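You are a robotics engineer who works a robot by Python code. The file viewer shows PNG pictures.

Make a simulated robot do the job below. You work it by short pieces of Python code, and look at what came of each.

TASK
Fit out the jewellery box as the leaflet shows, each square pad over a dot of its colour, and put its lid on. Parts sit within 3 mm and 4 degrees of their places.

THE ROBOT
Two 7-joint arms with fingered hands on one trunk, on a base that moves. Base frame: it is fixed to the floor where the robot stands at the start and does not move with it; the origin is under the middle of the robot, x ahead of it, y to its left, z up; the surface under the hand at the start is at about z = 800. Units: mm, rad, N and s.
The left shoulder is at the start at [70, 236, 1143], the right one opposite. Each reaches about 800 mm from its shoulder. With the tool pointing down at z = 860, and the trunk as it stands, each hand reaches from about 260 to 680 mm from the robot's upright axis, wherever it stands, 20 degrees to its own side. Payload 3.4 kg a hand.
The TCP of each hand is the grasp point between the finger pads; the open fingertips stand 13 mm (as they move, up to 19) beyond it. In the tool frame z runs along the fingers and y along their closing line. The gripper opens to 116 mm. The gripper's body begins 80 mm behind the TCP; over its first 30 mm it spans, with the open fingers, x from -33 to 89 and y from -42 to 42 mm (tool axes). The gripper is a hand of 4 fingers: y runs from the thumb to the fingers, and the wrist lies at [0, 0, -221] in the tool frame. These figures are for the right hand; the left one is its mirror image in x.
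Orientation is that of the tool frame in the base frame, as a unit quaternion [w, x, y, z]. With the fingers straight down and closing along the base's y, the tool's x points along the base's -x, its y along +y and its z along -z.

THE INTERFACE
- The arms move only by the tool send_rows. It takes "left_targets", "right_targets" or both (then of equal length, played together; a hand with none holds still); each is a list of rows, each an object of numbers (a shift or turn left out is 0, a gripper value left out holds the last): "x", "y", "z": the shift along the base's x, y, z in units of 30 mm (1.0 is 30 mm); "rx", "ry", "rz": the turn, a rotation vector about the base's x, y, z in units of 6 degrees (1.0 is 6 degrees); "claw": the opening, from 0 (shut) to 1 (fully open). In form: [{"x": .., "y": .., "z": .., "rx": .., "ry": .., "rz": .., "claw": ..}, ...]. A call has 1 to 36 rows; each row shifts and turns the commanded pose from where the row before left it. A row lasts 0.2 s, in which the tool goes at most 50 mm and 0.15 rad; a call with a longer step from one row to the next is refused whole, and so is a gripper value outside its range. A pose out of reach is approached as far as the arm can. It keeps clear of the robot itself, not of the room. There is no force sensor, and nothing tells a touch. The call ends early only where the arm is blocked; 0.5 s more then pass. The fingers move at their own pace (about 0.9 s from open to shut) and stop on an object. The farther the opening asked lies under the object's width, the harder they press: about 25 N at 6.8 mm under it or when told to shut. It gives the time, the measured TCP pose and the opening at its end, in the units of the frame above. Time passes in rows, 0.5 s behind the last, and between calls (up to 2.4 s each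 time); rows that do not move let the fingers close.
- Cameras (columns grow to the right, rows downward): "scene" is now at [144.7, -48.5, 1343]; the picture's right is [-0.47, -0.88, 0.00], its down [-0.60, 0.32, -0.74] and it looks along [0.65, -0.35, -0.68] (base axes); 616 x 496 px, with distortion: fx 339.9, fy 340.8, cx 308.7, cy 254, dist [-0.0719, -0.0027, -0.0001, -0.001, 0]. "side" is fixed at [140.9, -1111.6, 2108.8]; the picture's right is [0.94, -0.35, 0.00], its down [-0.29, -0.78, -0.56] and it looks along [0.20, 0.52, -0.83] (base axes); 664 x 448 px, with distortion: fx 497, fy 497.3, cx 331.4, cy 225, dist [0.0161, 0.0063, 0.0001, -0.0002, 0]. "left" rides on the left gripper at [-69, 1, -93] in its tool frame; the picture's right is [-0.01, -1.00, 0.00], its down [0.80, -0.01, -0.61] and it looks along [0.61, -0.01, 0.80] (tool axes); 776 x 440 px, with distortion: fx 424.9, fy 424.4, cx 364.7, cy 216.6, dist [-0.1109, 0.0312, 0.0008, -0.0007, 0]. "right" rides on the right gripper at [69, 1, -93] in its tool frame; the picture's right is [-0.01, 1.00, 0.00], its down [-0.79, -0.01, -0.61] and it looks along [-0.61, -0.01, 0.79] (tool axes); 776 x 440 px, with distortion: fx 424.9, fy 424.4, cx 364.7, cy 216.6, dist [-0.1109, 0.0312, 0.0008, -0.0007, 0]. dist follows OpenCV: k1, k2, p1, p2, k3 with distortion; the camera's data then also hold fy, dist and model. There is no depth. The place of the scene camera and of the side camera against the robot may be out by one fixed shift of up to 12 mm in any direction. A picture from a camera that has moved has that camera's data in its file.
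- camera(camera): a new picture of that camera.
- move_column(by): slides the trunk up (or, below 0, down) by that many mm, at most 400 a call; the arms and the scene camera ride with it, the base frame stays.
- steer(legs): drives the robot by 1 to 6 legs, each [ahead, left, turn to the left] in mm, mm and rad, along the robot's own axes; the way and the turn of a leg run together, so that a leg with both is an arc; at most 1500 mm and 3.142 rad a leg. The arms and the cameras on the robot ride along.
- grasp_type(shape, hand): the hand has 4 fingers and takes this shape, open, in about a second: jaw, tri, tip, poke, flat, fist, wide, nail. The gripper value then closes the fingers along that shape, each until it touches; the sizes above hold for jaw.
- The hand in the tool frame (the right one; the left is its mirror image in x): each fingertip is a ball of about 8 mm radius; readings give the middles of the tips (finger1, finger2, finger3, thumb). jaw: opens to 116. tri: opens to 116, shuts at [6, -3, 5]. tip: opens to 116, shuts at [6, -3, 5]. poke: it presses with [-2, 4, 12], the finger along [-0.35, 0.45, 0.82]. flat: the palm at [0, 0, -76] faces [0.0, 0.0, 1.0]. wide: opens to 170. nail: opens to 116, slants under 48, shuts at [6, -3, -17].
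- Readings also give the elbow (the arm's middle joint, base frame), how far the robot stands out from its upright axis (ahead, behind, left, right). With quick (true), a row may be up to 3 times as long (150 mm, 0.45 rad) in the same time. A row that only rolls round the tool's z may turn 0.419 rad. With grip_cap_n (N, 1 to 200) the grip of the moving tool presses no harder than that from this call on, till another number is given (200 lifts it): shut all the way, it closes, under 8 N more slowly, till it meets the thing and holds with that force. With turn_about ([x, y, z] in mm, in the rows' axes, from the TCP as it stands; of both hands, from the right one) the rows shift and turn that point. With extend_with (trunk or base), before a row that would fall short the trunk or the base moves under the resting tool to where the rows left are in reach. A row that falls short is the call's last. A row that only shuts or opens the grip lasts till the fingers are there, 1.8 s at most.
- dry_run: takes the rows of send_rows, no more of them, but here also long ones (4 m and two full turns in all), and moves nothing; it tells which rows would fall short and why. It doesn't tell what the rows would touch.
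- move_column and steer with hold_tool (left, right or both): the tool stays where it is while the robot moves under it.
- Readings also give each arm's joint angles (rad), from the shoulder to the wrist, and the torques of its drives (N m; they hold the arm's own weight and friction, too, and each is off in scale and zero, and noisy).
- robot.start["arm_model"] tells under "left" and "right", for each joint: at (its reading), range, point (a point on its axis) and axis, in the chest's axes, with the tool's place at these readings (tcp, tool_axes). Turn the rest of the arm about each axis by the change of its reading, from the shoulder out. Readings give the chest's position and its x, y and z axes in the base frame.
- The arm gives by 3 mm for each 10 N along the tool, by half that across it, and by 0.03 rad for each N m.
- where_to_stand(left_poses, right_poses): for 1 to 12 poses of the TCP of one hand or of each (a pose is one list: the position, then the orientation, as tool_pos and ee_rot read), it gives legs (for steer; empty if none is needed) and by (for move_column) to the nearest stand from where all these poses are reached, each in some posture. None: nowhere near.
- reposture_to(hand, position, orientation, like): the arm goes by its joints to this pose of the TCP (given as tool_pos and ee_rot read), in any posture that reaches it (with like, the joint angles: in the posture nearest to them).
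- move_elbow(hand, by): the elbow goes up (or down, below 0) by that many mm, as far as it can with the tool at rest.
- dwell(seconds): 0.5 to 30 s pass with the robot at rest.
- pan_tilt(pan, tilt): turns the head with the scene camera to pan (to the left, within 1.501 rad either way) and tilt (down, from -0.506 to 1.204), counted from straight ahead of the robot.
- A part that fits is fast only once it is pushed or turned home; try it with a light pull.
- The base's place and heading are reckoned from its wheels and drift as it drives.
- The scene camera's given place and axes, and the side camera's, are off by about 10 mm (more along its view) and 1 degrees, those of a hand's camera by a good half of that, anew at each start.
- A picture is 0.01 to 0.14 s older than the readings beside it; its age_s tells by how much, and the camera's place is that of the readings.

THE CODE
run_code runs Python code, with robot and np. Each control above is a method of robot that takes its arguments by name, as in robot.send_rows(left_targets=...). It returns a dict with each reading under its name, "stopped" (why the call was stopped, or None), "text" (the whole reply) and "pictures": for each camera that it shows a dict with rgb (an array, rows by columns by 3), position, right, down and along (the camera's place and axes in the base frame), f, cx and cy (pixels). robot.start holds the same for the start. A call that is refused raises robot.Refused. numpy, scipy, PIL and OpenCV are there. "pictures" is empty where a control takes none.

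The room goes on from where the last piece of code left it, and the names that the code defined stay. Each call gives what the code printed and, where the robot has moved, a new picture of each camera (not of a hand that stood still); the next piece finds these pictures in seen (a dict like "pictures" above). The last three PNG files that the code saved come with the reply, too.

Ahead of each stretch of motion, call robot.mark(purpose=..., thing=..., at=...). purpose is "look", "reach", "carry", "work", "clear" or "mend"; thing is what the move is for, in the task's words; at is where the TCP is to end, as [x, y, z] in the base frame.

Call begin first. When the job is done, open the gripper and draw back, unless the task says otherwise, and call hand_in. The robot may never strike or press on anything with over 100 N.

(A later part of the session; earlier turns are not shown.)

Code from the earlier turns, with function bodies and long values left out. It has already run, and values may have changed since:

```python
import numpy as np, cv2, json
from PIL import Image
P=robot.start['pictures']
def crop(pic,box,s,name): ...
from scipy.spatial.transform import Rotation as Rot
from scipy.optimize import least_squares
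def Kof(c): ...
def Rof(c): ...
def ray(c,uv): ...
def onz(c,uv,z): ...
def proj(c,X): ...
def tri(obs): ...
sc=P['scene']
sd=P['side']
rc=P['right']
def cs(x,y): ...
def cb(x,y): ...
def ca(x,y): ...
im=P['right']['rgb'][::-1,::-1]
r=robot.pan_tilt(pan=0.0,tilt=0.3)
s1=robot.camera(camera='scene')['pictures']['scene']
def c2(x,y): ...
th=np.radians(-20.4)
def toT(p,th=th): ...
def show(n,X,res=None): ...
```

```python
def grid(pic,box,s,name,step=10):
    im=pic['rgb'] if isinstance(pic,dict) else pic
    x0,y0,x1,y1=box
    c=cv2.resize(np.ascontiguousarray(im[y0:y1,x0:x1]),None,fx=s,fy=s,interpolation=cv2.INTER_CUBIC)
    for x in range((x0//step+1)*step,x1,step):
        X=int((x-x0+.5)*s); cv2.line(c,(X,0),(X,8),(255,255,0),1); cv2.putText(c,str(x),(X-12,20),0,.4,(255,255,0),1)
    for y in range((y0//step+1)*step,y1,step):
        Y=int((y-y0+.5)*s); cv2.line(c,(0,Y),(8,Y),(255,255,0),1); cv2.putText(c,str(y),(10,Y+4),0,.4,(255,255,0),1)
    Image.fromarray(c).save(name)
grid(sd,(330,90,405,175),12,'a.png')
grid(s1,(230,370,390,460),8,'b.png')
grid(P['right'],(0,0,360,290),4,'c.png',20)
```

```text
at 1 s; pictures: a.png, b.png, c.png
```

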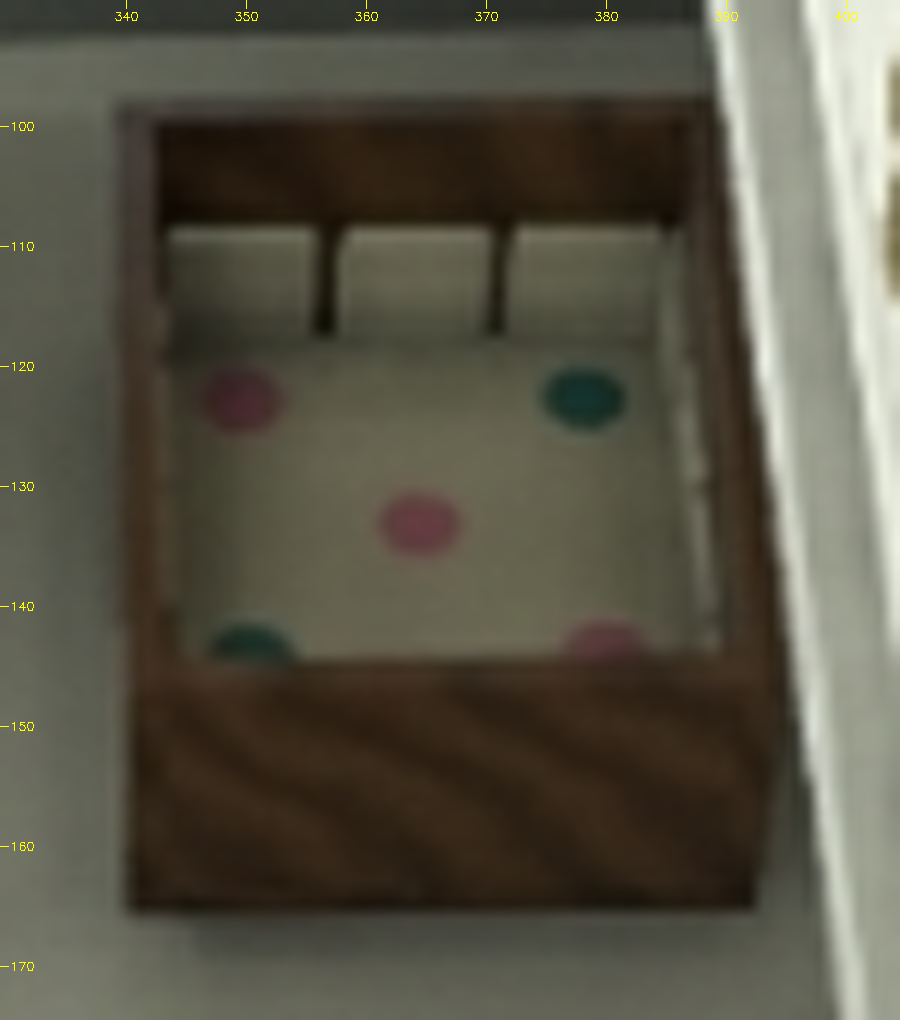

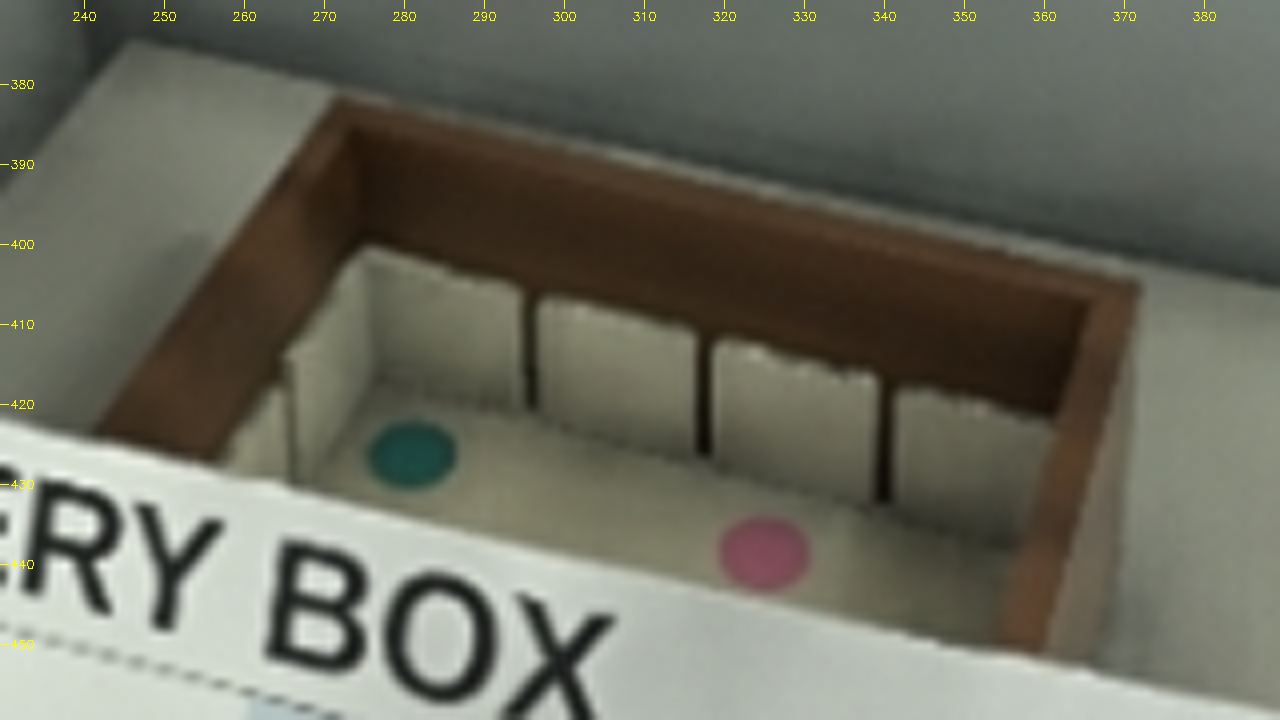

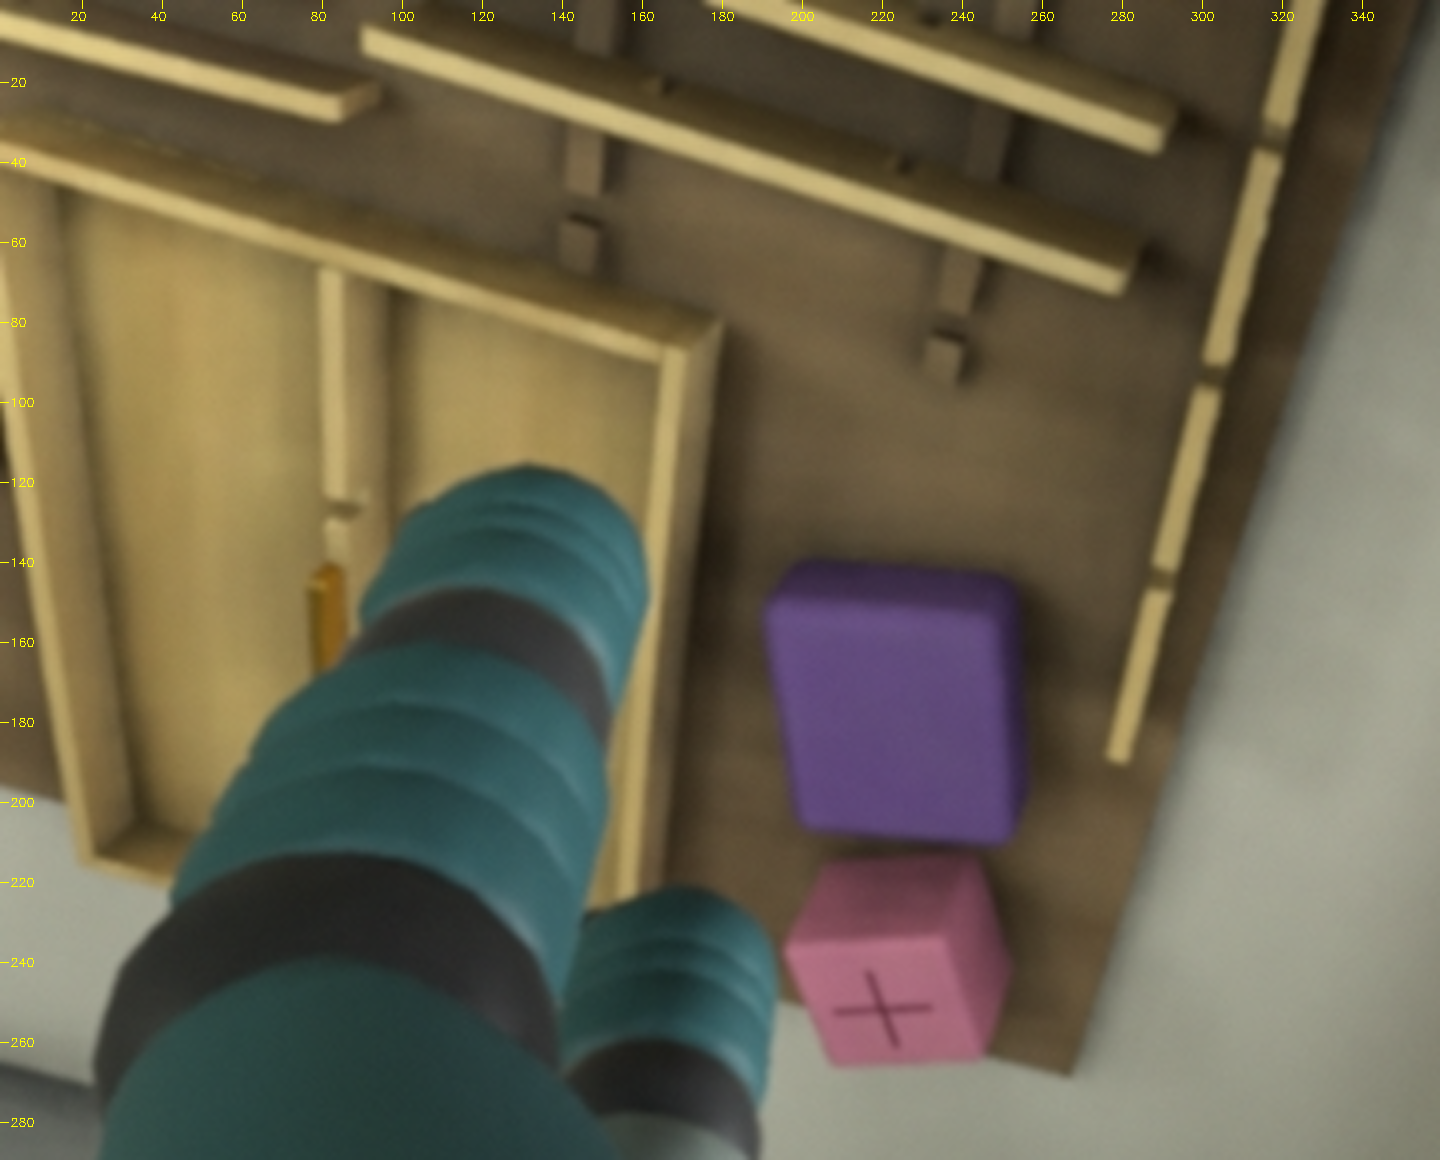

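```python
grid(sc,(300,235,470,360),8,'a.png')
grid(sc,(320,320,550,470),6,'b.png')
grid(sd,(250,200,415,330),8,'c.png')
```

```text
at 1 s; pictures: a.png, b.png, c.png
```

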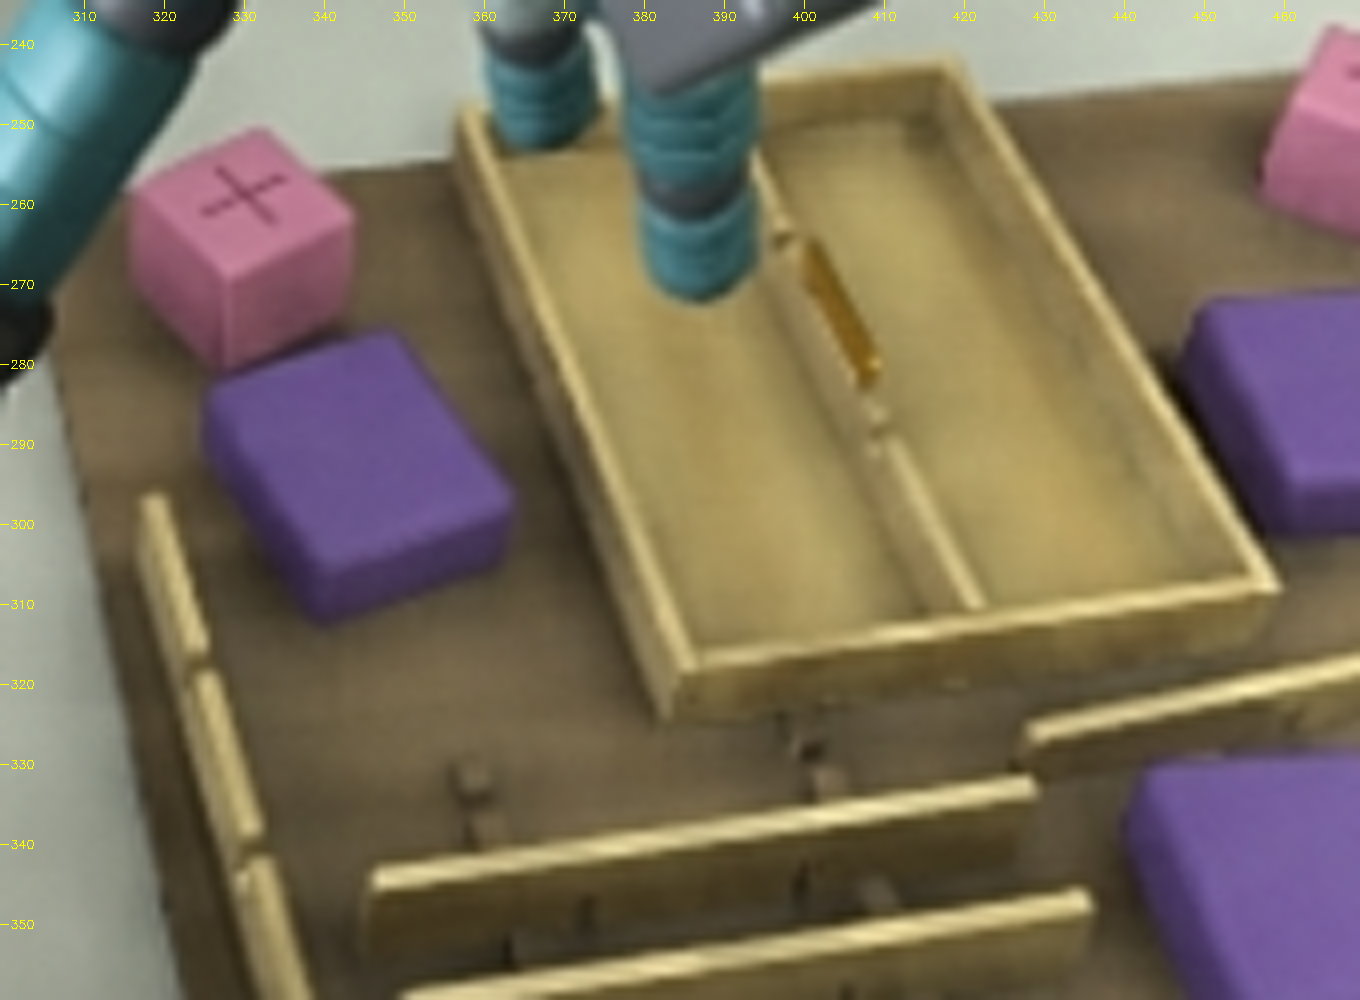

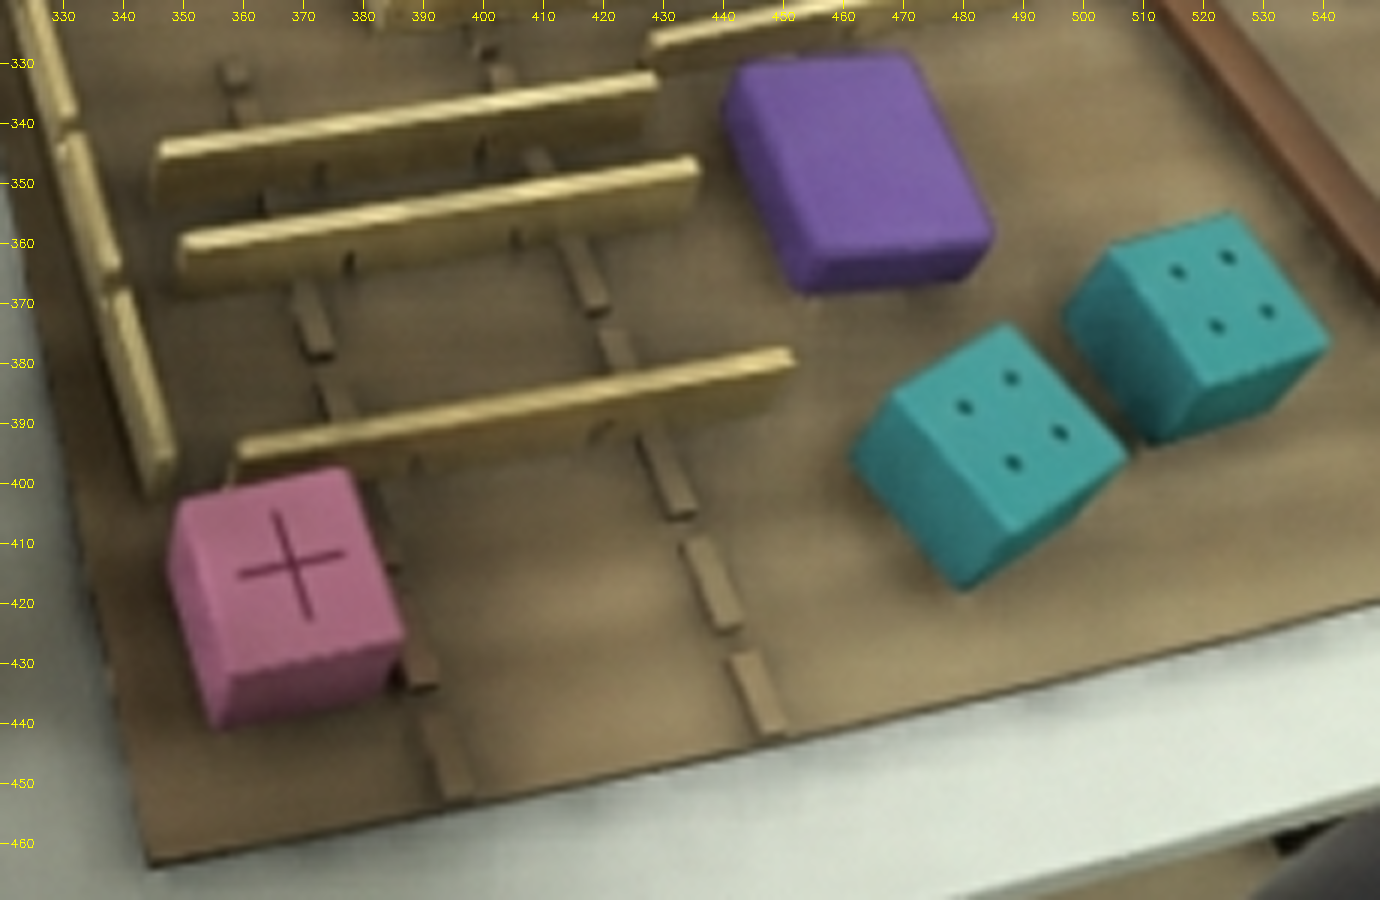

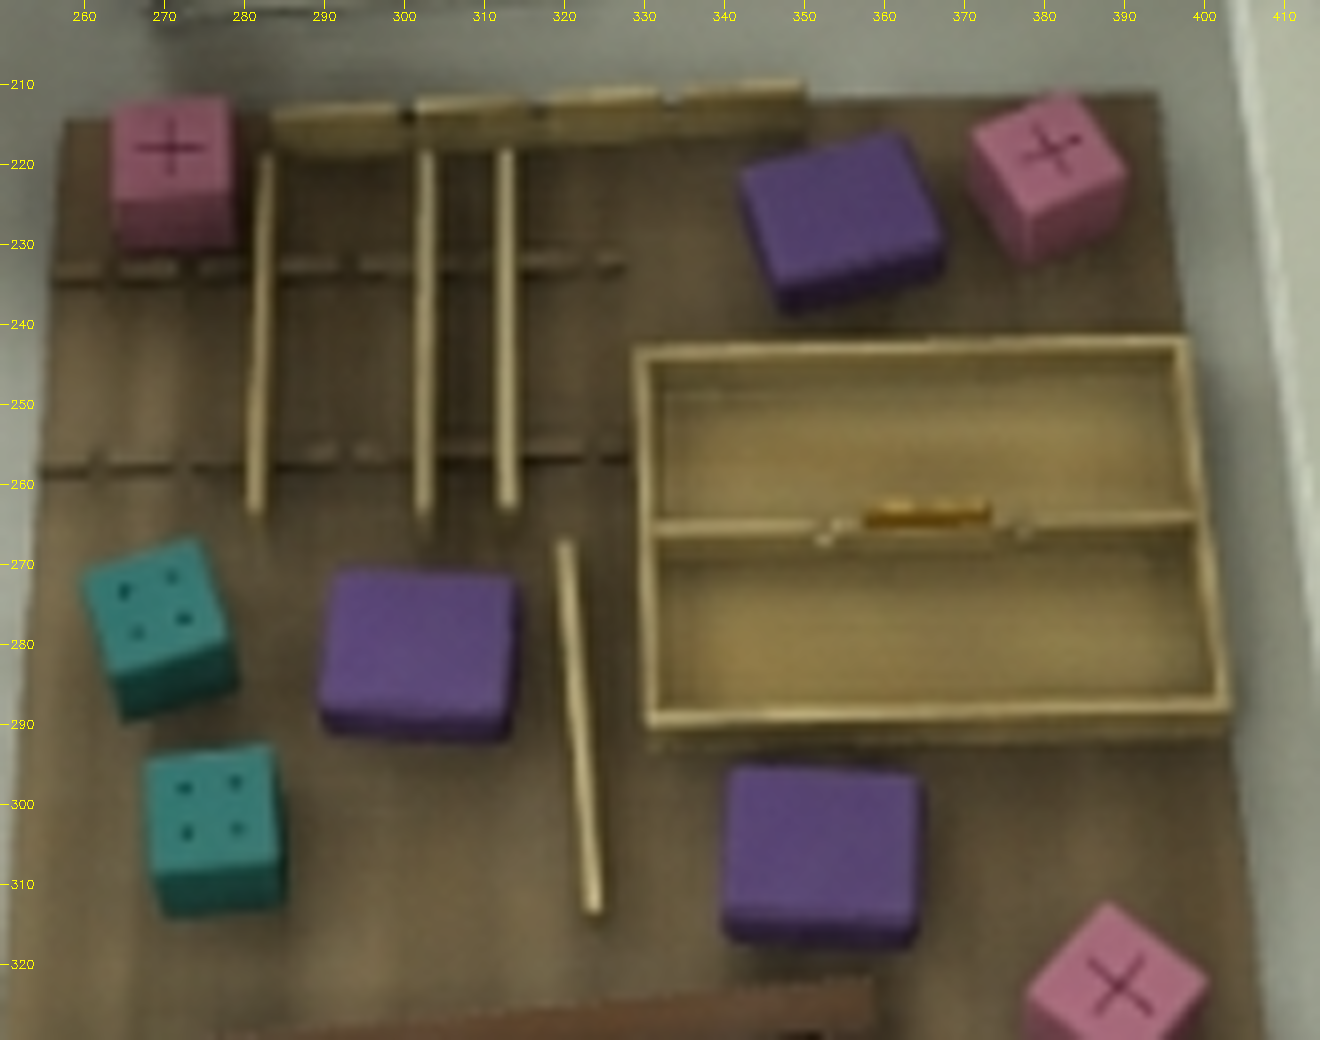

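```python
def mk(x0,y0,s): return lambda x,y:(x0+(x+.5)/s-.5,y0+(y+.5)/s-.5)
A=mk(300,235,8);B=mk(320,320,6);C=mk(250,200,8);R_=mk(0,0,4);D=mk(330,90,12);E=mk(230,370,8)
def RF(x,y): return (775-((x+.5)/3-.5),439-((y+.5)/3-.5))
obs={
'pink2':dict(sc=A(243,194),sd=C(1053,150),rc=R_(882,1009)),
'pink1':dict(sc=B(292,564),sd=C(171,147)),
'pink3':dict(sc=cb(735,102),sd=C(1119,986)),
't1a':dict(sc=B(965,407),sd=C(171,576)),'t1b':dict(sc=B(1011,378),sd=C(184,618)),'t1c':dict(sc=B(1061,432),sd=C(137,633)),'t1d':dict(sc=B(1014,463),sd=C(124,592)),
't2a':dict(sc=B(1178,272),sd=C(235,783)),'t2b':dict(sc=B(1228,257),sd=C(237,828)),'t2c':dict(sc=B(1268,311),sd=C(187,833)),'t2d':dict(sc=B(1217,326),sd=C(184,789)),
'trNL':dict(sc=A(686,664),sd=C(641,354),rc=R_(675,355)),'trNR':dict(sc=A(1265,582),sd=C(652,718)),'trFL':dict(sc=A(468,110),sd=C(1183,344)),'trFR':dict(sc=A(948,66),sd=C(1222,707),rc=R_(88,860)),
'LAfar':dict(sc=A(153,497),sd=C(805,88),rc=R_(1118,762)),'LAnear':dict(sc=B(165,455),sd=C(275,113)),
'LAn1':dict(sc=A(204,665),sd=C(672,97),rc=R_(1160,579)),'LAn2':dict(sc=A(254,847),sd=C(538,102),rc=R_(1212,377)),'LAn3':dict(sc=B(117,283),sd=C(407,107),rc=R_(1273,138)),
'S3l':dict(sc=A(374,881),sd=C(507,150),rc=R_(1120,286)),'S3r':dict(sc=A(1033,785),sd=C(508,507),rc=R_(362,39)),
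'S2l':dict(sc=B(181,244),sd=C(428,150),rc=R_(1160,143)),'S2r':dict(sc=B(698,165),sd=C(424,510)),
'S1l':dict(sc=B(238,452),sd=C(267,156)),'S1r':dict(sc=B(793,355),sd=C(254,513)),
'T1l':dict(sc=A(1029,737),sd=C(565,541),rc=R_(340,111)),'T1r':dict(sc=cb(820,375),sd=C(594,912)),
'bNL':dict(sc=B(148,868),sd=C(66,120)),'bFL':dict(sd=C(1160,92),rc=R_(1072,1076)),'bFR':dict(sc=cb(945,70),sd=cs(785,1298)),
'knob':dict(sc=cb(1055,347),sd=cs(396,1102)),
'boxFR':dict(s1=E(1141,286),sc=ca(846,22),rc=RF(1090,210)),
'boxFL':dict(s1=E(336,97),sc=ca(410,58)),
'tdot':dict(s1=E(412,455),sd=D(584,398)),'pdot':dict(s1=E(764,553),sd=D(604,650)),
'slotL':dict(s1=E(281,375),sd=D(499,230)),
'slotF1':dict(s1=E(531,296),sc=ca(552,118),rc=RF(757,232)),'slotF2':dict(s1=E(705,336),sc=ca(647,108),rc=RF(853,254)),'slotF3':dict(s1=E(886,382),sc=ca(744,99),rc=RF(952,277)),
'leafTR':dict(sd=c2(619,288),rc=RF(1083,378)),'leafBR':dict(sd=c2(537,402),sc=ca(1222,882)),
}
cams0=dict(sc=sc,sd=sd,rc=rc,s1=s1)
def adj(c,d):
    R=Rof(c); dR=Rot.from_rotvec(d[3:]).as_matrix()
    R2=dR.T@R
    o=dict(c); o['position']=np.array(c['position'])+R.T@d[:3]; o['right'],o['down'],o['along']=R2
    return o
names=list(obs)
X0=np.array([tri([(cams0[k],uv) for k,uv in obs[n].items()])[0] for n in names])
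def unpack(p):
    cams=dict(sc=adj(sc,p[0:6]),s1=adj(s1,p[0:6]),sd=adj(sd,p[6:12]),rc=adj(rc,p[12:18]))
    return cams,p[18:].reshape(-1,3)
def res(p):
    cams,X=unpack(p); r=[]
    for n,x in zip(names,X):
        for k,uv in obs[n].items(): r+=list((proj(cams[k],x)-uv)/0.4)
    r+=list(p[0:3]/7)+list(p[3:6]/.012)+list(p[6:9]/8)+list(p[9:12]/.012)+list(p[12:15]/3.5)+list(p[15:18]/.007)
    d=dict(zip(names,X))
    for a,b in [('bNL','bFL'),('bNL','bFR'),('pink1','pink2'),('pink1','pink3'),('boxFR','boxFL'),('trNL','trFR'),('trNL','trNR')]: r.append((d[a][2]-d[b][2])/.7)
    return np.array(r)
so=least_squares(res,np.r_[np.zeros(18),X0.ravel()],loss='soft_l1',x_scale='jac')
cams,X=unpack(so.x); W=dict(zip(names,X))
np.set_printoptions(precision=2)
print(so.x[:18].reshape(3,6)*[1,1,1,57.3,57.3,57.3])
np.set_printoptions(precision=1)
for n in names: print(n,W[n],toT(W[n]),[np.round(proj(cams[k],W[n])-uv,1) for k,uv in obs[n].items()])
```

```text
[[ 0.73 -0.53 -4.11  0.58  0.73  0.51]
 [ 6.67 -1.86  5.35 -0.24  0.04  0.65]
 [-4.26 -3.28  1.14  0.08  0.44 -0.73]]
pink2 [ 598.3 -353.9  840.8] [ 684.2 -123.2  840.8] [array([0.2, 0.1]), array([-0.1,  0.1]), array([0.1, 0.2])]
pink1 [ 282.9 -227.9  840.8] [ 344.6 -115.   840.8] [array([0., 0.]), array([ 0.1, -0.1])]
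pink3 [ 477.7 -674.   840.9] [ 682.6 -465.2  840.9] [array([-0.1, -0. ]), array([-0.1,  0.1])]
t1a [ 226.7 -407.5  841.1] [ 354.5 -303.   841.1] [array([0., 0.]), array([ 0., -0.])]
t1b [ 226.  -425.3  840.8] [ 360.  -319.8  840.8] [array([0., 0.]), array([ 0.1, -0. ])]
t1c [ 208.4 -424.8  840.6] [ 343.4 -325.6  840.6] [array([0., 0.]), array([ 0., -0.])]
t1d [ 209.1 -407.2  840.4] [ 337.9 -308.7  840.4] [array([0., 0.]), array([ 0.1, -0. ])]
t2a [ 223.  -493.3  840.3] [ 381.  -384.6  840.3] [array([0., 0.]), array([ 0., -0.])]
t2b [ 218.4 -510.   840.6] [ 382.5 -401.9  840.6] [array([-0., -0.]), array([-0.,  0.])]
t2c [ 201.4 -505.4  840.6] [ 365.  -403.5  840.6] [array([-0., -0.]), array([-0.1,  0. ])]
t2d [ 206.1 -488.9  840.2] [ 363.6 -386.4  840.2] [array([0., 0.]), array([ 0.1, -0. ])]
trNL [ 421.5 -371.5  822.5] [ 524.5 -201.3  822.5] [array([0.2, 0.4]), array([-0. ,  0.1]), array([0. , 0.2])]
trNR [ 370.8 -514.8  822.6] [ 527.  -353.3  822.6] [array([0. , 0.1]), array([ 0.1, -0. ])]
trFL [ 614.4 -441.8  822.7] [ 729.9 -200.   822.7] [array([0., 0.]), array([ 0. , -0.1])]
trFR [ 562.4 -583.7  822.3] [ 730.6 -351.   822.3] [array([ 0.3, -0.3]), array([ 0.1, -0.3]), array([ 0. , -0.1])]
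LAfar [ 525.5 -282.8  828.4] [591.1 -81.9 828.4] [array([-0.1,  0. ]), array([ 0.2, -0.3]), array([-0.1, -0.1])]
LAnear [ 326.1 -219.7  829.4] [382.3 -92.2 829.4] [array([-0., -0.]), array([-0.1,  0.1])]
LAn1 [ 474.9 -267.5  827.6] [538.4 -85.2 827.6] [array([-0.2,  0.1]), array([ 0.1, -0.2]), array([-0.1, -0. ])]
LAn2 [ 425.5 -251.4  828.7] [486.4 -87.3 828.7] [array([-0.,  0.]), array([ 0.3, -0.2]), array([-0. , -0.1])]
LAn3 [ 375.3 -235.6  828.6] [433.9 -90.  828.6] [array([-0.2, -0.2]), array([-0.1,  0.1]), array([-0. , -0.1])]
S3l [ 405.1 -269.1  829.4] [ 473.6 -111.   829.4] [array([-0.4, -0. ]), array([ 0. , -0.1]), array([-0.1, -0.1])]
S3r [ 352.  -417.5  827.8] [ 475.4 -268.6  827.8] [array([0.4, 0.2]), array([ 0.2, -0.2]), array([0. , 0.1])]
S2l [ 376.1 -258.1  829.2] [ 442.5 -110.8  829.2] [array([ 0.1, -0. ]), array([-0.1,  0.1]), array([0., 0.])]
S2r [ 323.  -407.3  827.3] [ 444.7 -269.2  827.3] [array([0.1, 0.1]), array([ 0.2, -0.1])]
S1l [ 317.6 -237.2  828.6] [ 380.3 -111.6  828.6] [array([0., 0.]), array([ 0.1, -0.1])]
S1r [ 264.1 -386.5  828.4] [ 382.3 -270.2  828.4] [array([0.1, 0.1]), array([ 0.2, -0.1])]
T1l [ 367.7 -433.6  817.7] [ 495.8 -278.3  817.7] [array([ 0.1, -0.2]), array([0.1, 0. ]), array([ 0.1, -0.1])]
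T1r [ 324.9 -574.5  817.1] [ 504.8 -425.2  817.1] [array([-0.1, -0.1]), array([-0.3,  0.1])]
bNL [ 250.7 -169.   797.5] [293.9 -71.  797.5] [array([ 0. , -0.1]), array([-0.4, -0.2])]
bFL [ 665.  -318.6  797.5] [734.3 -66.8 797.5] [array([-0.1,  0.3]), array([0. , 0.1])]
bFR [ 459.1 -882.5  797.7] [ 737.9 -667.1  797.7] [array([-0.1,  0.1]), array([-0. ,  0.1])]
knob [ 269.4 -684.5  830.8] [ 491.1 -547.6  830.8] [array([-0.1, -0.1]), array([-0.2,  0.1])]
boxFR [ 740.  -139.1  891.4] [742.1 127.6 891.4] [array([-0.2,  0.1]), array([ 0.1, -0.5]), array([ 0. , -0.1])]
boxFL [822.8  76.8 891.5] [744.4 358.8 891.5] [array([-0.1,  0. ]), array([ 0.1, -0.1])]
tdot [774.6  54.6 806.9] [707.  321.2 806.9] [array([-0., -0.]), array([-0.,  0.])]
pdot [737.4 -42.1 807.4] [705.8 217.5 807.4] [array([-0. , -0.1]), array([-0.1,  0.1])]
slotL [757.9  87.5 851.3] [679.8 346.2 851.3] [array([-0. , -0.1]), array([-0. ,  0.1])]
slotF1 [788.2  20.4 851.2] [731.7 293.9 851.2] [array([ 0.1, -0.3]), array([0., 0.]), array([ 0.1, -0.2])]
slotF2 [771.5 -27.6 850.4] [732.7 243.1 850.4] [array([ 0.1, -0. ]), array([-0.1,  0.2]), array([-0. ,  0.1])]
slotF3 [750.1 -75.8 852.8] [729.5 190.5 852.8] [array([0.3, 0. ]), array([-0.5,  0.4]), array([-0.1,  0.1])]
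leafTR [ 436.8 -175.7 1058.2] [ 470.6  -12.4 1058.2] [array([-0. ,  0.3]), array([0., 0.])]
leafBR [ 296.4 -128.4  795.8] [322.5 -17.1 795.8] [array([-0.9,  0.3]), array([-0.1, -0.2])]
at 1 s; pictures: none, as the robot has not moved
```

```python
AM=robot.start['arm_model']
def fk(q,hand='right'):
    m=AM[hand]; R=np.eye(3); t=np.zeros(3); pts=[]
    for i in range(7):
        p=np.array(m['point'][i]); a=np.array(m['axis'][i]); a=a/np.linalg.norm(a)
        pts.append(R@p+t)
        Ri=Rot.from_rotvec(a*(q[i]-m['at'][i])).as_matrix()
        t=t+R@(p-Ri@p); R=R@Ri
    return R@np.array(m['tcp'])+t, R@np.array(m['tool_axes']).T, np.array(pts)
print(fk(np.zeros(7)))
def fromT(p): return toT(p,-th)
def Rz(a): return Rot.from_rotvec([0,0,a]).as_matrix()
R0=np.diag([-1.,1,-1])   # fingers down, right camera looks along +x
def quat(R):
    q=Rot.from_matrix(R).as_quat(); return [float(q[3]),float(q[0]),float(q[1]),float(q[2])]
def Rq(q): return Rot.from_quat([q[1],q[2],q[3],q[0]]).as_matrix()
sdc=cams['sd']
def ony(c,uv,y):
    d=ray(c,uv)[0];p=c['position'];return p+d*(y-p[1])/d[1]
for p in [(365,280),(250,298),(300,393),(340,390),(228,443),(300,420),(345,622),(395,608),(125,255),(205,245)]: print(p,ony(sdc,c2(*p),-165),ony(sdc,c2(*p),-60))
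for p in [(60,432),(230,430),(400,428),(490,425)]: show('wall foot',onz(sdc,c2(*p),0))
for p in [(492,400),(450,890),(620,188),(760,183)]: show('table',onz(sdc,c2(*p),796))
for p in [(345,125),(762,120)]: show('sill',onz(sdc,c2(*p),975))
for z in (0,150,700): show('dark',onz(cams['sc'],(535,460),z))
def pose(u,v,z,yawT): return list(fromT([u,v,z]))+quat(Rz(np.radians(yawT)+th)@R0)
ps=[pose(655,295,835,0),pose(681,243,835,90),pose(420,-668,822,0),pose(640,-575,815,-90),pose(628,-276,830,0)]
print(robot.where_to_stand(right_poses=[[float(x) for x in p] for p in ps])['text'])
print(robot.where_to_stand(right_poses=[[float(x) for x in p] for p in ps[:2]])['text'])
```

```text
(array([  69.2, -236.1, -798.1]), array([[ 0.,  1.,  0.],
       [ 1., -0., -0.],
       [-0.,  0., -1.]]), array([[  67.2, -169.1,    0.3],
       [  67.2, -236. ,    0.3],
       [  67.4, -236. ,  -81.7],
       [  96.6, -236. , -273.1],
       [  68.1, -236. , -370.3],
       [  68.7, -236.1, -576.7],
       [  68.8, -236.1, -631.7]]))
(365, 280) [ 110.  -165.  1191.1] [ 105.7  -60.  1089.5]
(250, 298) [ -23.8 -165.  1211.5] [ -43.   -60.  1112.2]
(300, 393) [ -22.8 -165.  1021.7] [-41.9 -60.  901.2]
(340, 390) [  27.  -165.  1004.5] [ 13.4 -60.  882.1]
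(228, 443) [-139.8 -165.   963.3] [-171.8  -60.   836.3]
(300, 420) [ -39.7 -165.   966.9] [-60.6 -60.  840.4]
(345, 622) [-141.4 -165.   361.1] [-173.6  -60.   167.2]
(395, 608) [ -48.4 -165.   349.7] [-70.3 -60.  154.5]
(125, 255) [-120.3 -165.  1318.5] [-150.2  -60.  1231. ]
(205, 245) [ -40.7 -165.  1305.1] [ -61.7  -60.  1216.1]
wall foot [-778.1  823.3    0. ] T [-1016.3   500.5     0. ] None
wall foot [-372.8  671.2    0. ] T [-583.4  499.2    0. ] None
wall foot [ 36.3 517.6   0. ] T [-146.4  497.8    0. ] None
wall foot [255.6 441.8   0. ] T [ 85.5 503.2   0. ] None
table [231.8 -97.5 796. ] T [251.3 -10.6 796. ] None
table [ -17.7 -798.4  796. ] T [ 261.7 -754.5  796. ] None
table [598.9 302.  796. ] T [456.1 491.8 796. ] None
table [854.3 216.  796. ] T [725.5 500.2 796. ] None
sill [144.8 434.6 975. ] T [-15.8 457.8 975. ] None
sill [827.3 180.4 975. ] T [712.5 457.4 975. ] None
dark [  53.  -962.4    0. ] T [ 385.2 -883.5    0. ] None
dark [  62.9 -860.5  150. ] T [ 358.9 -784.6  150. ] None
dark [  99.3 -486.9  700. ] T [ 262.8 -421.7  700. ] None
legs: [[75.0, -75.0, 0.0], [0.0, 0.0, 0.524]]
by: -100.0
legs: [[150.0, 150.0, 0.0], [0.0, 0.0, 0.262]]
by: 0.0
at 1 s; pictures: scene, side
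```

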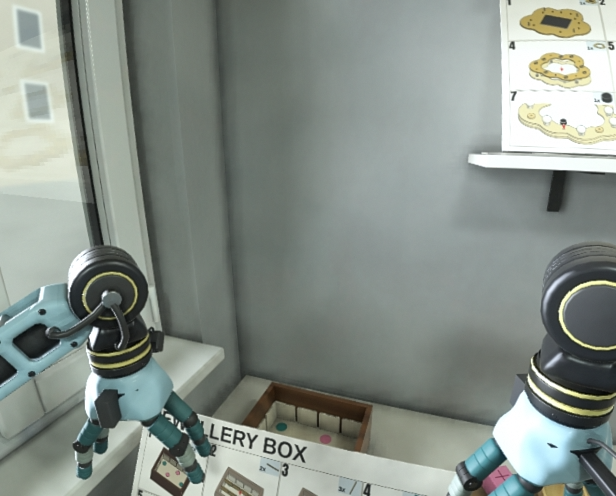

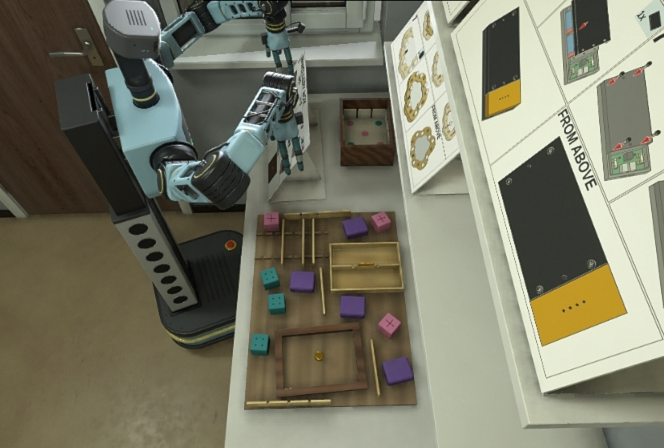

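```python
LIM=np.array(AM['right']['range'])
def ik(p,R,q0,elb=None,hand='right',w=0.02):
    def f(q):
        t,Rr,pts=fk(q,hand)
        r=list(t-p)+list(200*Rot.from_matrix(Rr@R.T).as_rotvec())
        if elb is not None: r+=list(w*(pts[3]-elb))
        r+=list(0.3*(q-q0))
        return np.array(r)
    s=least_squares(f,np.clip(q0,LIM[:,0]+.03,LIM[:,1]-.03),bounds=(LIM[:,0]+.02,LIM[:,1]-.02))
    t,Rr,pts=fk(s.x,hand)
    return s.x,np.linalg.norm(t-p)+200*np.linalg.norm(Rot.from_matrix(Rr@R.T).as_rotvec()),pts
def leafdist(p):  # T frame; leaflet as sloping sheet
    a=np.array([322,796.]);b=np.array([470,1060.]);x=np.array([p[0],p[2]])
    t=np.clip((x-a)@(b-a)/((b-a)@(b-a)),0,1);d=np.linalg.norm(x-a-t*(b-a))
    dv=max(-12-p[1],p[1]-395,0);return np.hypot(d,dv)
def test(st,zc,tg,q0=None,verbose=True):
    u0,v0,phi=st; Rb=Rz(np.radians(phi)); c=np.array([u0,v0,zc])
    for n,(u,v,z,yaw) in tg.items():
        p=Rb.T@(np.array([u,v,z])-c); R=Rz(np.radians(yaw-phi))@R0
        wr=p+[0,0,221]; sh=np.array([67,-236,0]); d=wr-sh; side=np.cross(d,[0,0,1]); side/=np.linalg.norm(side)
        best=None
        for qi in ([-0.365,2.302,0.812,2.107,2.307,-1.475,-0.646],[1.2,1.0,-1.0,1.5,-1.5,1.6,-0.6],[0.3,1.3,0,1.5,1.5,-1.5,0],[0.3,1.3,0,1.5,-1.5,1.5,0]):
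            q,e,pts=ik(p,R,np.array(qi),elb=(wr+sh)/2+side*200+[0,0,80])
            PT=pts@Rb.T+c
            cl=min(leafdist(PT[a]+(PT[b]-PT[a])*t) for a,b in[(1,3),(3,5)] for t in np.linspace(0,1,12))
            if qi[0]<0 or (best[1]>3 and e<best[1]): best=(q,e,PT,cl)
        q,e,PT,cl=best
        print(f"{n:8s} d={np.linalg.norm(d):4.0f} err={e:5.1f} q={np.round(q,1)} elbow={PT[3].round(0)} leaf={cl:.0f}")
TG=dict(LA=(480,-87,822,0),LB=(420,-668,822,0),S1=(381,-190,822,-90),S3=(474,-190,822,-90),pink1=(345,-115,835,0),teal1=(349,-314,835,-70),tray=(628,-276,828,0),T2=(640,-575,815,-90),pink3=(683,-465,835,-45),pur4=(700,-595,815,-80),lid=(491,-548,825,0),bS=(655,295,832,0),bL=(681,243,832,90),bP=(707,217,845,0))
for zc in (1180,1300): print(zc); test((161,39,30),zc,TG)
```

```text
1180
LA       d= 203 err= 39.4 q=[-1.1  1.7  0.4  2.5  1.1 -1.2  0. ] elbow=[ 510. -346. 1171.] leaf=84
LB       d= 560 err=  0.3 q=[-1.1  1.5 -1.4  0.7  1.1  1.1 -0.2] elbow=[ 440. -386. 1156.] leaf=216
S1       d= 155 err= 97.3 q=[ 1.4  2.5 -2.4  2.5 -2.1  1.  -2.6] elbow=[ 234. -387. 1192.] leaf=216
S3       d= 202 err= 40.3 q=[ 1.4  2.1 -2.1  2.5 -2.   1.1 -2.2] elbow=[ 347. -406. 1191.] leaf=199
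pink1    d= 125 err=142.9 q=[ 1.4  0.8 -2.4  2.5 -2.1  1.2 -2.3] elbow=[ 602. -180. 1126.] leaf=23
teal1    d= 221 err= 19.9 q=[ 0.5  2.5 -2.2  2.5 -2.2  0.2 -2.9] elbow=[ 313. -344. 1353.] leaf=216
tray     d= 350 err=  0.0 q=[ 1.2  2.  -1.8  2.   1.5 -1.  -1. ] elbow=[ 396. -399. 1205.] leaf=216
T2       d= 556 err=  0.2 q=[-1.1  1.2  0.8  0.8  1.7 -1.2 -0.6] elbow=[ 416. -390. 1130.] leaf=216
pink3    d= 496 err=  0.0 q=[-1.1  1.1  1.   1.3  1.4 -1.4 -0.9] elbow=[ 394. -395. 1124.] leaf=216
pur4     d= 606 err= 25.1 q=[ 0.1  1.3 -0.4  0.2  1.7 -1.2 -1. ] elbow=[ 501. -342. 1113.] leaf=215
lid      d= 463 err=  0.0 q=[ 1.5  2.5 -2.   1.5  1.7 -1.1 -2.1] elbow=[ 262. -396. 1179.] leaf=216
bS       d= 547 err=  0.1 q=[ 1.5  0.  -2.   0.9  1.8 -1.2 -0.2] elbow=[ 564.   21. 1152.] leaf=105
bL       d= 524 err=  0.1 q=[ 1.5  0.2 -2.   1.1 -1.4  1.2  1.3] elbow=[ 591.  -27. 1163.] leaf=125
bP       d= 521 err=  0.1 q=[ 1.6  0.3 -2.   1.1  1.8 -1.2 -0.3] elbow=[ 599.  -49. 1169.] leaf=136
1300
LA       d= 297 err=  0.0 q=[ 0.6  1.3 -1.6  2.3 -2.5  1.  -3. ] elbow=[ 509. -332. 1222.] leaf=77
LB       d= 600 err= 20.5 q=[-0.8  1.  -0.2  0.2 -0.5  1.   0.2] elbow=[ 374. -377. 1181.] leaf=299
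S1       d= 267 err=  0.2 q=[-0.9  1.6 -0.7  2.4  0.  -0.8  2.1] elbow=[ 475. -368. 1272.] leaf=191
S3       d= 297 err=  0.1 q=[ 1.3  1.7 -2.5  2.3  0.6 -0.8  1.5] elbow=[ 454. -380. 1281.] leaf=178
pink1    d= 245 err=  0.1 q=[ 1.   1.1 -2.5  2.5  0.1 -1.1  0.9] elbow=[ 543. -289. 1209.] leaf=149
teal1    d= 305 err=  0.3 q=[ 0.8  2.  -2.5  2.2 -0.2 -0.4  1.6] elbow=[ 389. -398. 1347.] leaf=300
tray     d= 410 err=  0.1 q=[ 1.7  1.7 -2.5  1.8  1.3 -0.8 -0.9] elbow=[ 448. -382. 1272.] leaf=300
T2       d= 598 err= 18.5 q=[-0.1  1.1 -0.2  0.2  1.7 -1.  -0.9] elbow=[ 475. -336. 1177.] leaf=287
pink3    d= 539 err=  0.1 q=[-0.7  1.2  0.2  1.   1.7 -1.  -1. ] elbow=[ 441. -373. 1218.] leaf=299
pur4     d= 645 err= 66.2 q=[ 0.1  1.1 -0.2  0.2  1.6 -1.  -1. ] elbow=[ 490. -327. 1181.] leaf=285
lid      d= 511 err=  0.3 q=[ 0.9  1.7 -2.5  1.2  0.1  0.5  0.3] elbow=[ 439. -387. 1301.] leaf=300
bS       d= 587 err=  6.8 q=[ 1.1 -0.3 -1.6  0.2 -1.7  1.1  2.6] elbow=[ 488.   66. 1183.] leaf=108
bL       d= 566 err=  0.3 q=[ 1.2  0.  -2.   0.7 -1.4  1.   1.2] elbow=[ 551.   10. 1202.] leaf=155
bP       d= 560 err=  0.2 q=[ 1.3  0.1 -2.   0.7  1.7 -1.1 -0.4] elbow=[ 569.  -13. 1211.] leaf=176
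at 1 s; pictures: none, as the robot has not moved
```

```python
from scipy.spatial.transform import Slerp
L=dict(robot.start); LOG=[]
def upd(r,quiet=False):
    global L
    L.update({k:v for k,v in r.items() if k!='pictures'}); LOG.append({k:v for k,v in r.items() if k not in('pictures','text')})
    if r.get('stopped'): print('STOPPED',r['stopped'])
    if not quiet: status()
    return r
def tp(hand='right'): return np.array(L[hand+'_tool_pos'],float),Rq(L[hand+'_ee_rot'])
def status(hand='right'):
    p,R=tp(hand); e=Rot.from_matrix(Rz(-th)@R@R0.T).as_euler('ZYX',degrees=True)
    print('t',L['clock'],hand,'T',toT(p),'ypr',e,'w',L[hand+'_grip_width'],'elbowT',toT(L[hand+'_elbow']),'q',L[hand+'_joint angles'],'base',L['robot x, y, heading'],'chest z',L['chest position'][2])
def mkrows(p0,Ra,wps,v=40,w=0.13,blend=40,claw=None,claw_at=(0,1),c0=None,ease=1.5,vend=None):
    """wps: list of (p,R[,v]); smooth path with rounded corners, eased at both ends"""
    Ps=[np.array(p0,float)]+[np.array(x[0],float) for x in wps]
    Rs=[Ra]
    for x in wps: Rs.append(Rs[-1] if x[1] is None else x[1])
    Vs=[x[2] if len(x)>2 else v for x in wps]
    n=len(wps); sl=Slerp(np.arange(n+1),Rot.from_matrix(np.array(Rs)))
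    ln=[max(np.linalg.norm(Ps[i+1]-Ps[i]),1e-6) for i in range(n)]
    S=np.linspace(0,n,n*200+1); X=np.array([np.interp(S,np.arange(n+1),np.array(Ps)[:,k]) for k in range(3)]).T
    for i in range(1,n):
        b=min(blend,ln[i-1]*.45,ln[i]*.45); a0=i-b/ln[i-1]; a1=i+b/ln[i]
        A_=Ps[i]+(Ps[i-1]-Ps[i])*b/ln[i-1]; B_=Ps[i]+(Ps[i+1]-Ps[i])*b/ln[i]
        m=(S>=a0)&(S<=a1); t=np.where(S[m]<i,.5*(S[m]-a0)/max(i-a0,1e-9),.5+.5*(S[m]-i)/max(a1-i,1e-9))[:,None]
        X[m]=(1-t)**2*A_+2*t*(1-t)*Ps[i]+t**2*B_
    RR=sl(S); da=(RR[1:]*RR[:-1].inv()).magnitude(); dl=np.linalg.norm(np.diff(X,axis=0),axis=1)
    vv=np.array([Vs[min(int(s),n-1)] for s in (S[1:]+S[:-1])/2])
    c=np.r_[0,np.cumsum(np.maximum(dl/vv,da/w)+1e-9)]; T=c[-1]
    N=max(int(np.ceil(T+min(ease,T))),1); ta=max(min(N-T,N/2),1e-6); vp=T/(N-ta)
    def sf(t): return .5*vp*t*t/ta if t<ta else (T-.5*vp*(N-t)**2/ta if t>N-ta else vp*(t-ta/2))
    ss=np.interp([sf(t) for t in range(N+1)],c,S); ss[-1]=n
    XP=np.array([np.interp(ss,S,X[:,k]) for k in range(3)]).T; RP=sl(ss); rows=[]
    for i in range(N):
        d=(XP[i+1]-XP[i])/30; rv=np.degrees((RP[i+1]*RP[i].inv()).as_rotvec())/6
        r=dict(x=float(d[0]),y=float(d[1]),z=float(d[2]),rx=float(rv[0]),ry=float(rv[1]),rz=float(rv[2]))
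        if claw is not None:
            f=np.clip(((i+1)/N-claw_at[0])/max(claw_at[1]-claw_at[0],1e-6),0,1)
            if c0 is None:
                if f>0: r['claw']=float(claw)
            elif f>0: r['claw']=float(c0+(claw-c0)*f)
        rows.append(r)
    return rows
def steerT(du,dv,dphi=0):
    h=L['robot x, y, heading'][2]; d=Rz(-h)@fromT([du,dv,0]); 
    return upd(robot.steer(legs=[[float(d[0]),float(d[1]),float(dphi)]]))
robot.mark(purpose="reach",thing="first long divider",at=[float(x) for x in fromT([420,-668,825])])
r=steerT(-60,-250)
r=upd(robot.pan_tilt(pan=-0.65,tilt=0.9),True)
print(r['text'])
```

```text
t 3.6 right T [ 346.9 -321.2 1089.9] ypr [20.3  0.1  0.1] w 116.1 elbowT [ 238.1 -606.3 1322.3] q [-0.363, 2.3, 0.812, 2.105, 2.307, -1.477, -0.646] base [-143.0, -222.1, -0.0] chest z 1142.7
clock: 5.1
left_tool_pos: [322.6, -34.4, 1062.1]
left_ee_rot: [-0.001, 0.001, 1.0, 0.0]
left_grip_width: 115.9
left_shape: jaw
left_fingertips: [[-18.6, 65.9, 5.2], [18.6, 66.0, 5.4], [19.5, -65.8, 4.4], [-19.1, -66.2, 5.3]]
left_joint angles: [1.56, 0.742, -1.121, 1.71, -1.513, 2.011, -0.592]
left_joint torques: [11.28, -0.31, 5.02, 0.4, -0.08, -0.02, 0.04]
left_elbow: [141.4, 177.7, 1152.0]
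right_tool_pos: [214.3, -420.8, 1089.6]
right_ee_rot: [-0.001, 0.001, 1.0, 0.0]
right_grip_width: 116.1
right_shape: jaw
right_fingertips: [[18.5, 65.9, 4.7], [-19.3, 65.8, 5.0], [-18.3, -65.3, 4.5], [18.4, -66.2, 5.2]]
right_joint angles: [-0.365, 2.302, 0.812, 2.105, 2.307, -1.477, -0.646]
right_joint torques: [4.85, 3.06, 3.89, -3.98, -0.01, -0.04, 0.02]
right_elbow: [11.8, -651.3, 1322.3]
trunk travel left (down, up): [-650.0, 290.0]
robot x, y, heading: [-143.0, -222.1, -0.0]
stands out: [564.0, 263.0, 477.0, 500.0]
chest position: [-143.8, -224.3, 1144.6]
chest axes: [[1.0, -0.0023, -0.0025], [0.0023, 1.0, 0.0001], [0.0025, -0.0001, 1.0]]
head pan, tilt: [-0.648, 0.901]
at 5 s; pictures: scene, right, left, side
```

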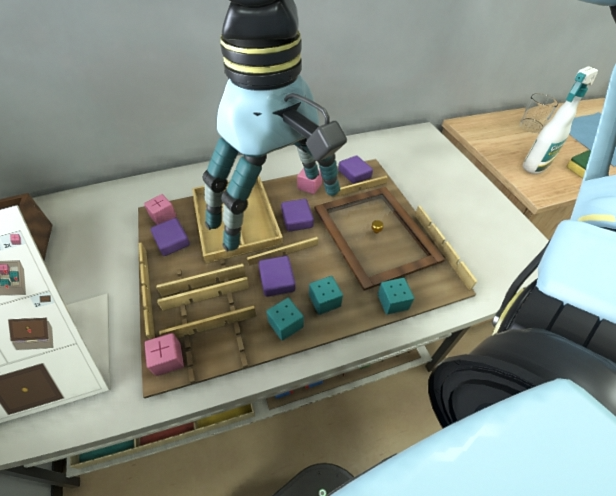

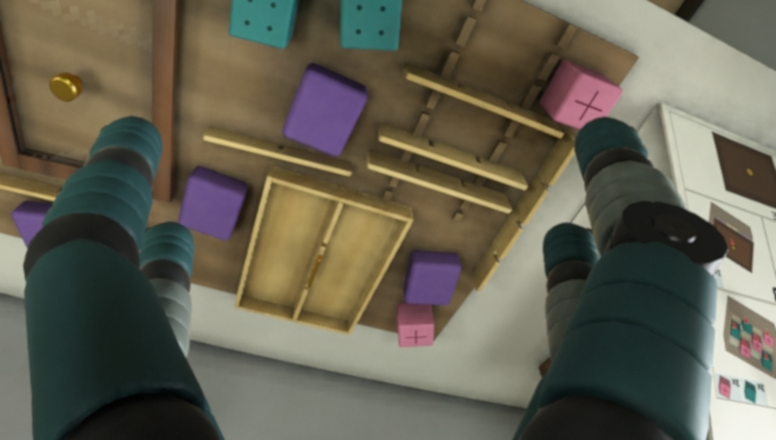

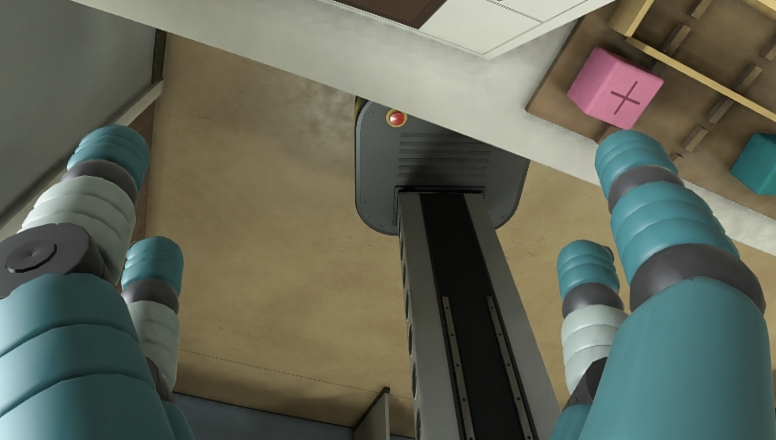

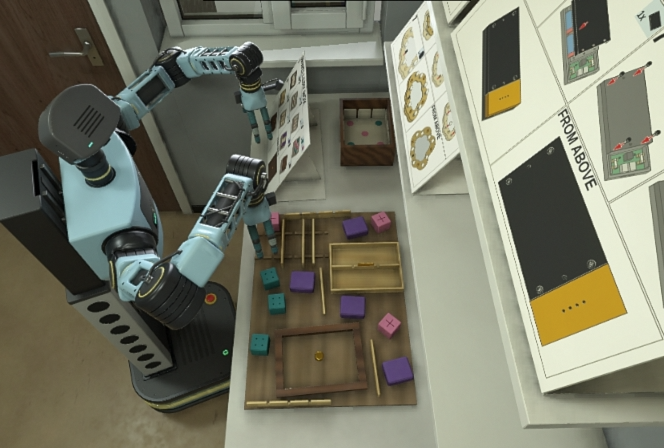

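```python
S2=dict(seen)
s2=adj(S2['scene'],so.x[0:6])
grid(S2['scene'],(0,320,320,496),4,'a.png',20)
grid(S2['scene'],(240,280,520,496),4,'b.png',20)
grid(S2['side'],(100,180,300,448),4,'c.png',20)
for p in [(66,463),(68,476),(253,417),(270,405),(430,360),(430,368),(80,484),(50,488),(465,330),(433,365)]:
    print(p,[toT(onz(s2,p,z)).round(0) for z in (0,200,400,600)])
print([toT(onz(s2,p,796)).round(0) for p in [(0,463),(250,395),(490,312),(548,245),(430,123)]])
```

```text
(66, 463) [array([452., 500.,   0.]), array([396., 384., 200.]), array([339., 269., 400.]), array([283., 153., 600.])]
(68, 476) [array([407., 491.,   0.]), array([357., 377., 200.]), array([308., 262., 400.]), array([258., 148., 600.])]
(253, 417) [array([ 427., -176.,    0.]), array([ 374., -190.,  200.]), array([ 321., -204.,  400.]), array([ 269., -218.,  600.])]
(270, 405) [array([ 450., -246.,    0.]), array([ 394., -249.,  200.]), array([ 338., -253.,  400.]), array([ 282., -257.,  600.])]
(430, 360) [array([ 419., -909.,    0.]), array([ 368., -813.,  200.]), array([ 316., -717.,  400.]), array([ 265., -621.,  600.])]
(430, 368) [array([ 390., -892.,    0.]), array([ 343., -799.,  200.]), array([ 296., -705.,  400.]), array([ 249., -612.,  600.])]
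(80, 484) [array([371., 447.,   0.]), array([327., 339., 200.]), array([282., 232., 400.]), array([238., 124., 600.])]
(50, 488) [array([382., 555.,   0.]), array([336., 431., 200.]), array([290., 307., 400.]), array([244., 183., 600.])]
(465, 330) [array([  489., -1125.,     0.]), array([ 427., -996.,  200.]), array([ 365., -868.,  400.]), array([ 303., -740.,  600.])]
(433, 365) [array([ 397., -910.,    0.]), array([ 349., -814.,  200.]), array([ 301., -718.,  400.]), array([ 252., -622.,  600.])]
[array([250., 143., 796.]), array([ 250., -235.,  796.]), array([ 258., -679.,  796.]), array([ 355., -908.,  796.]), array([ 862., -911.,  796.])]
at 5 s; pictures: a.png, b.png, c.png
```

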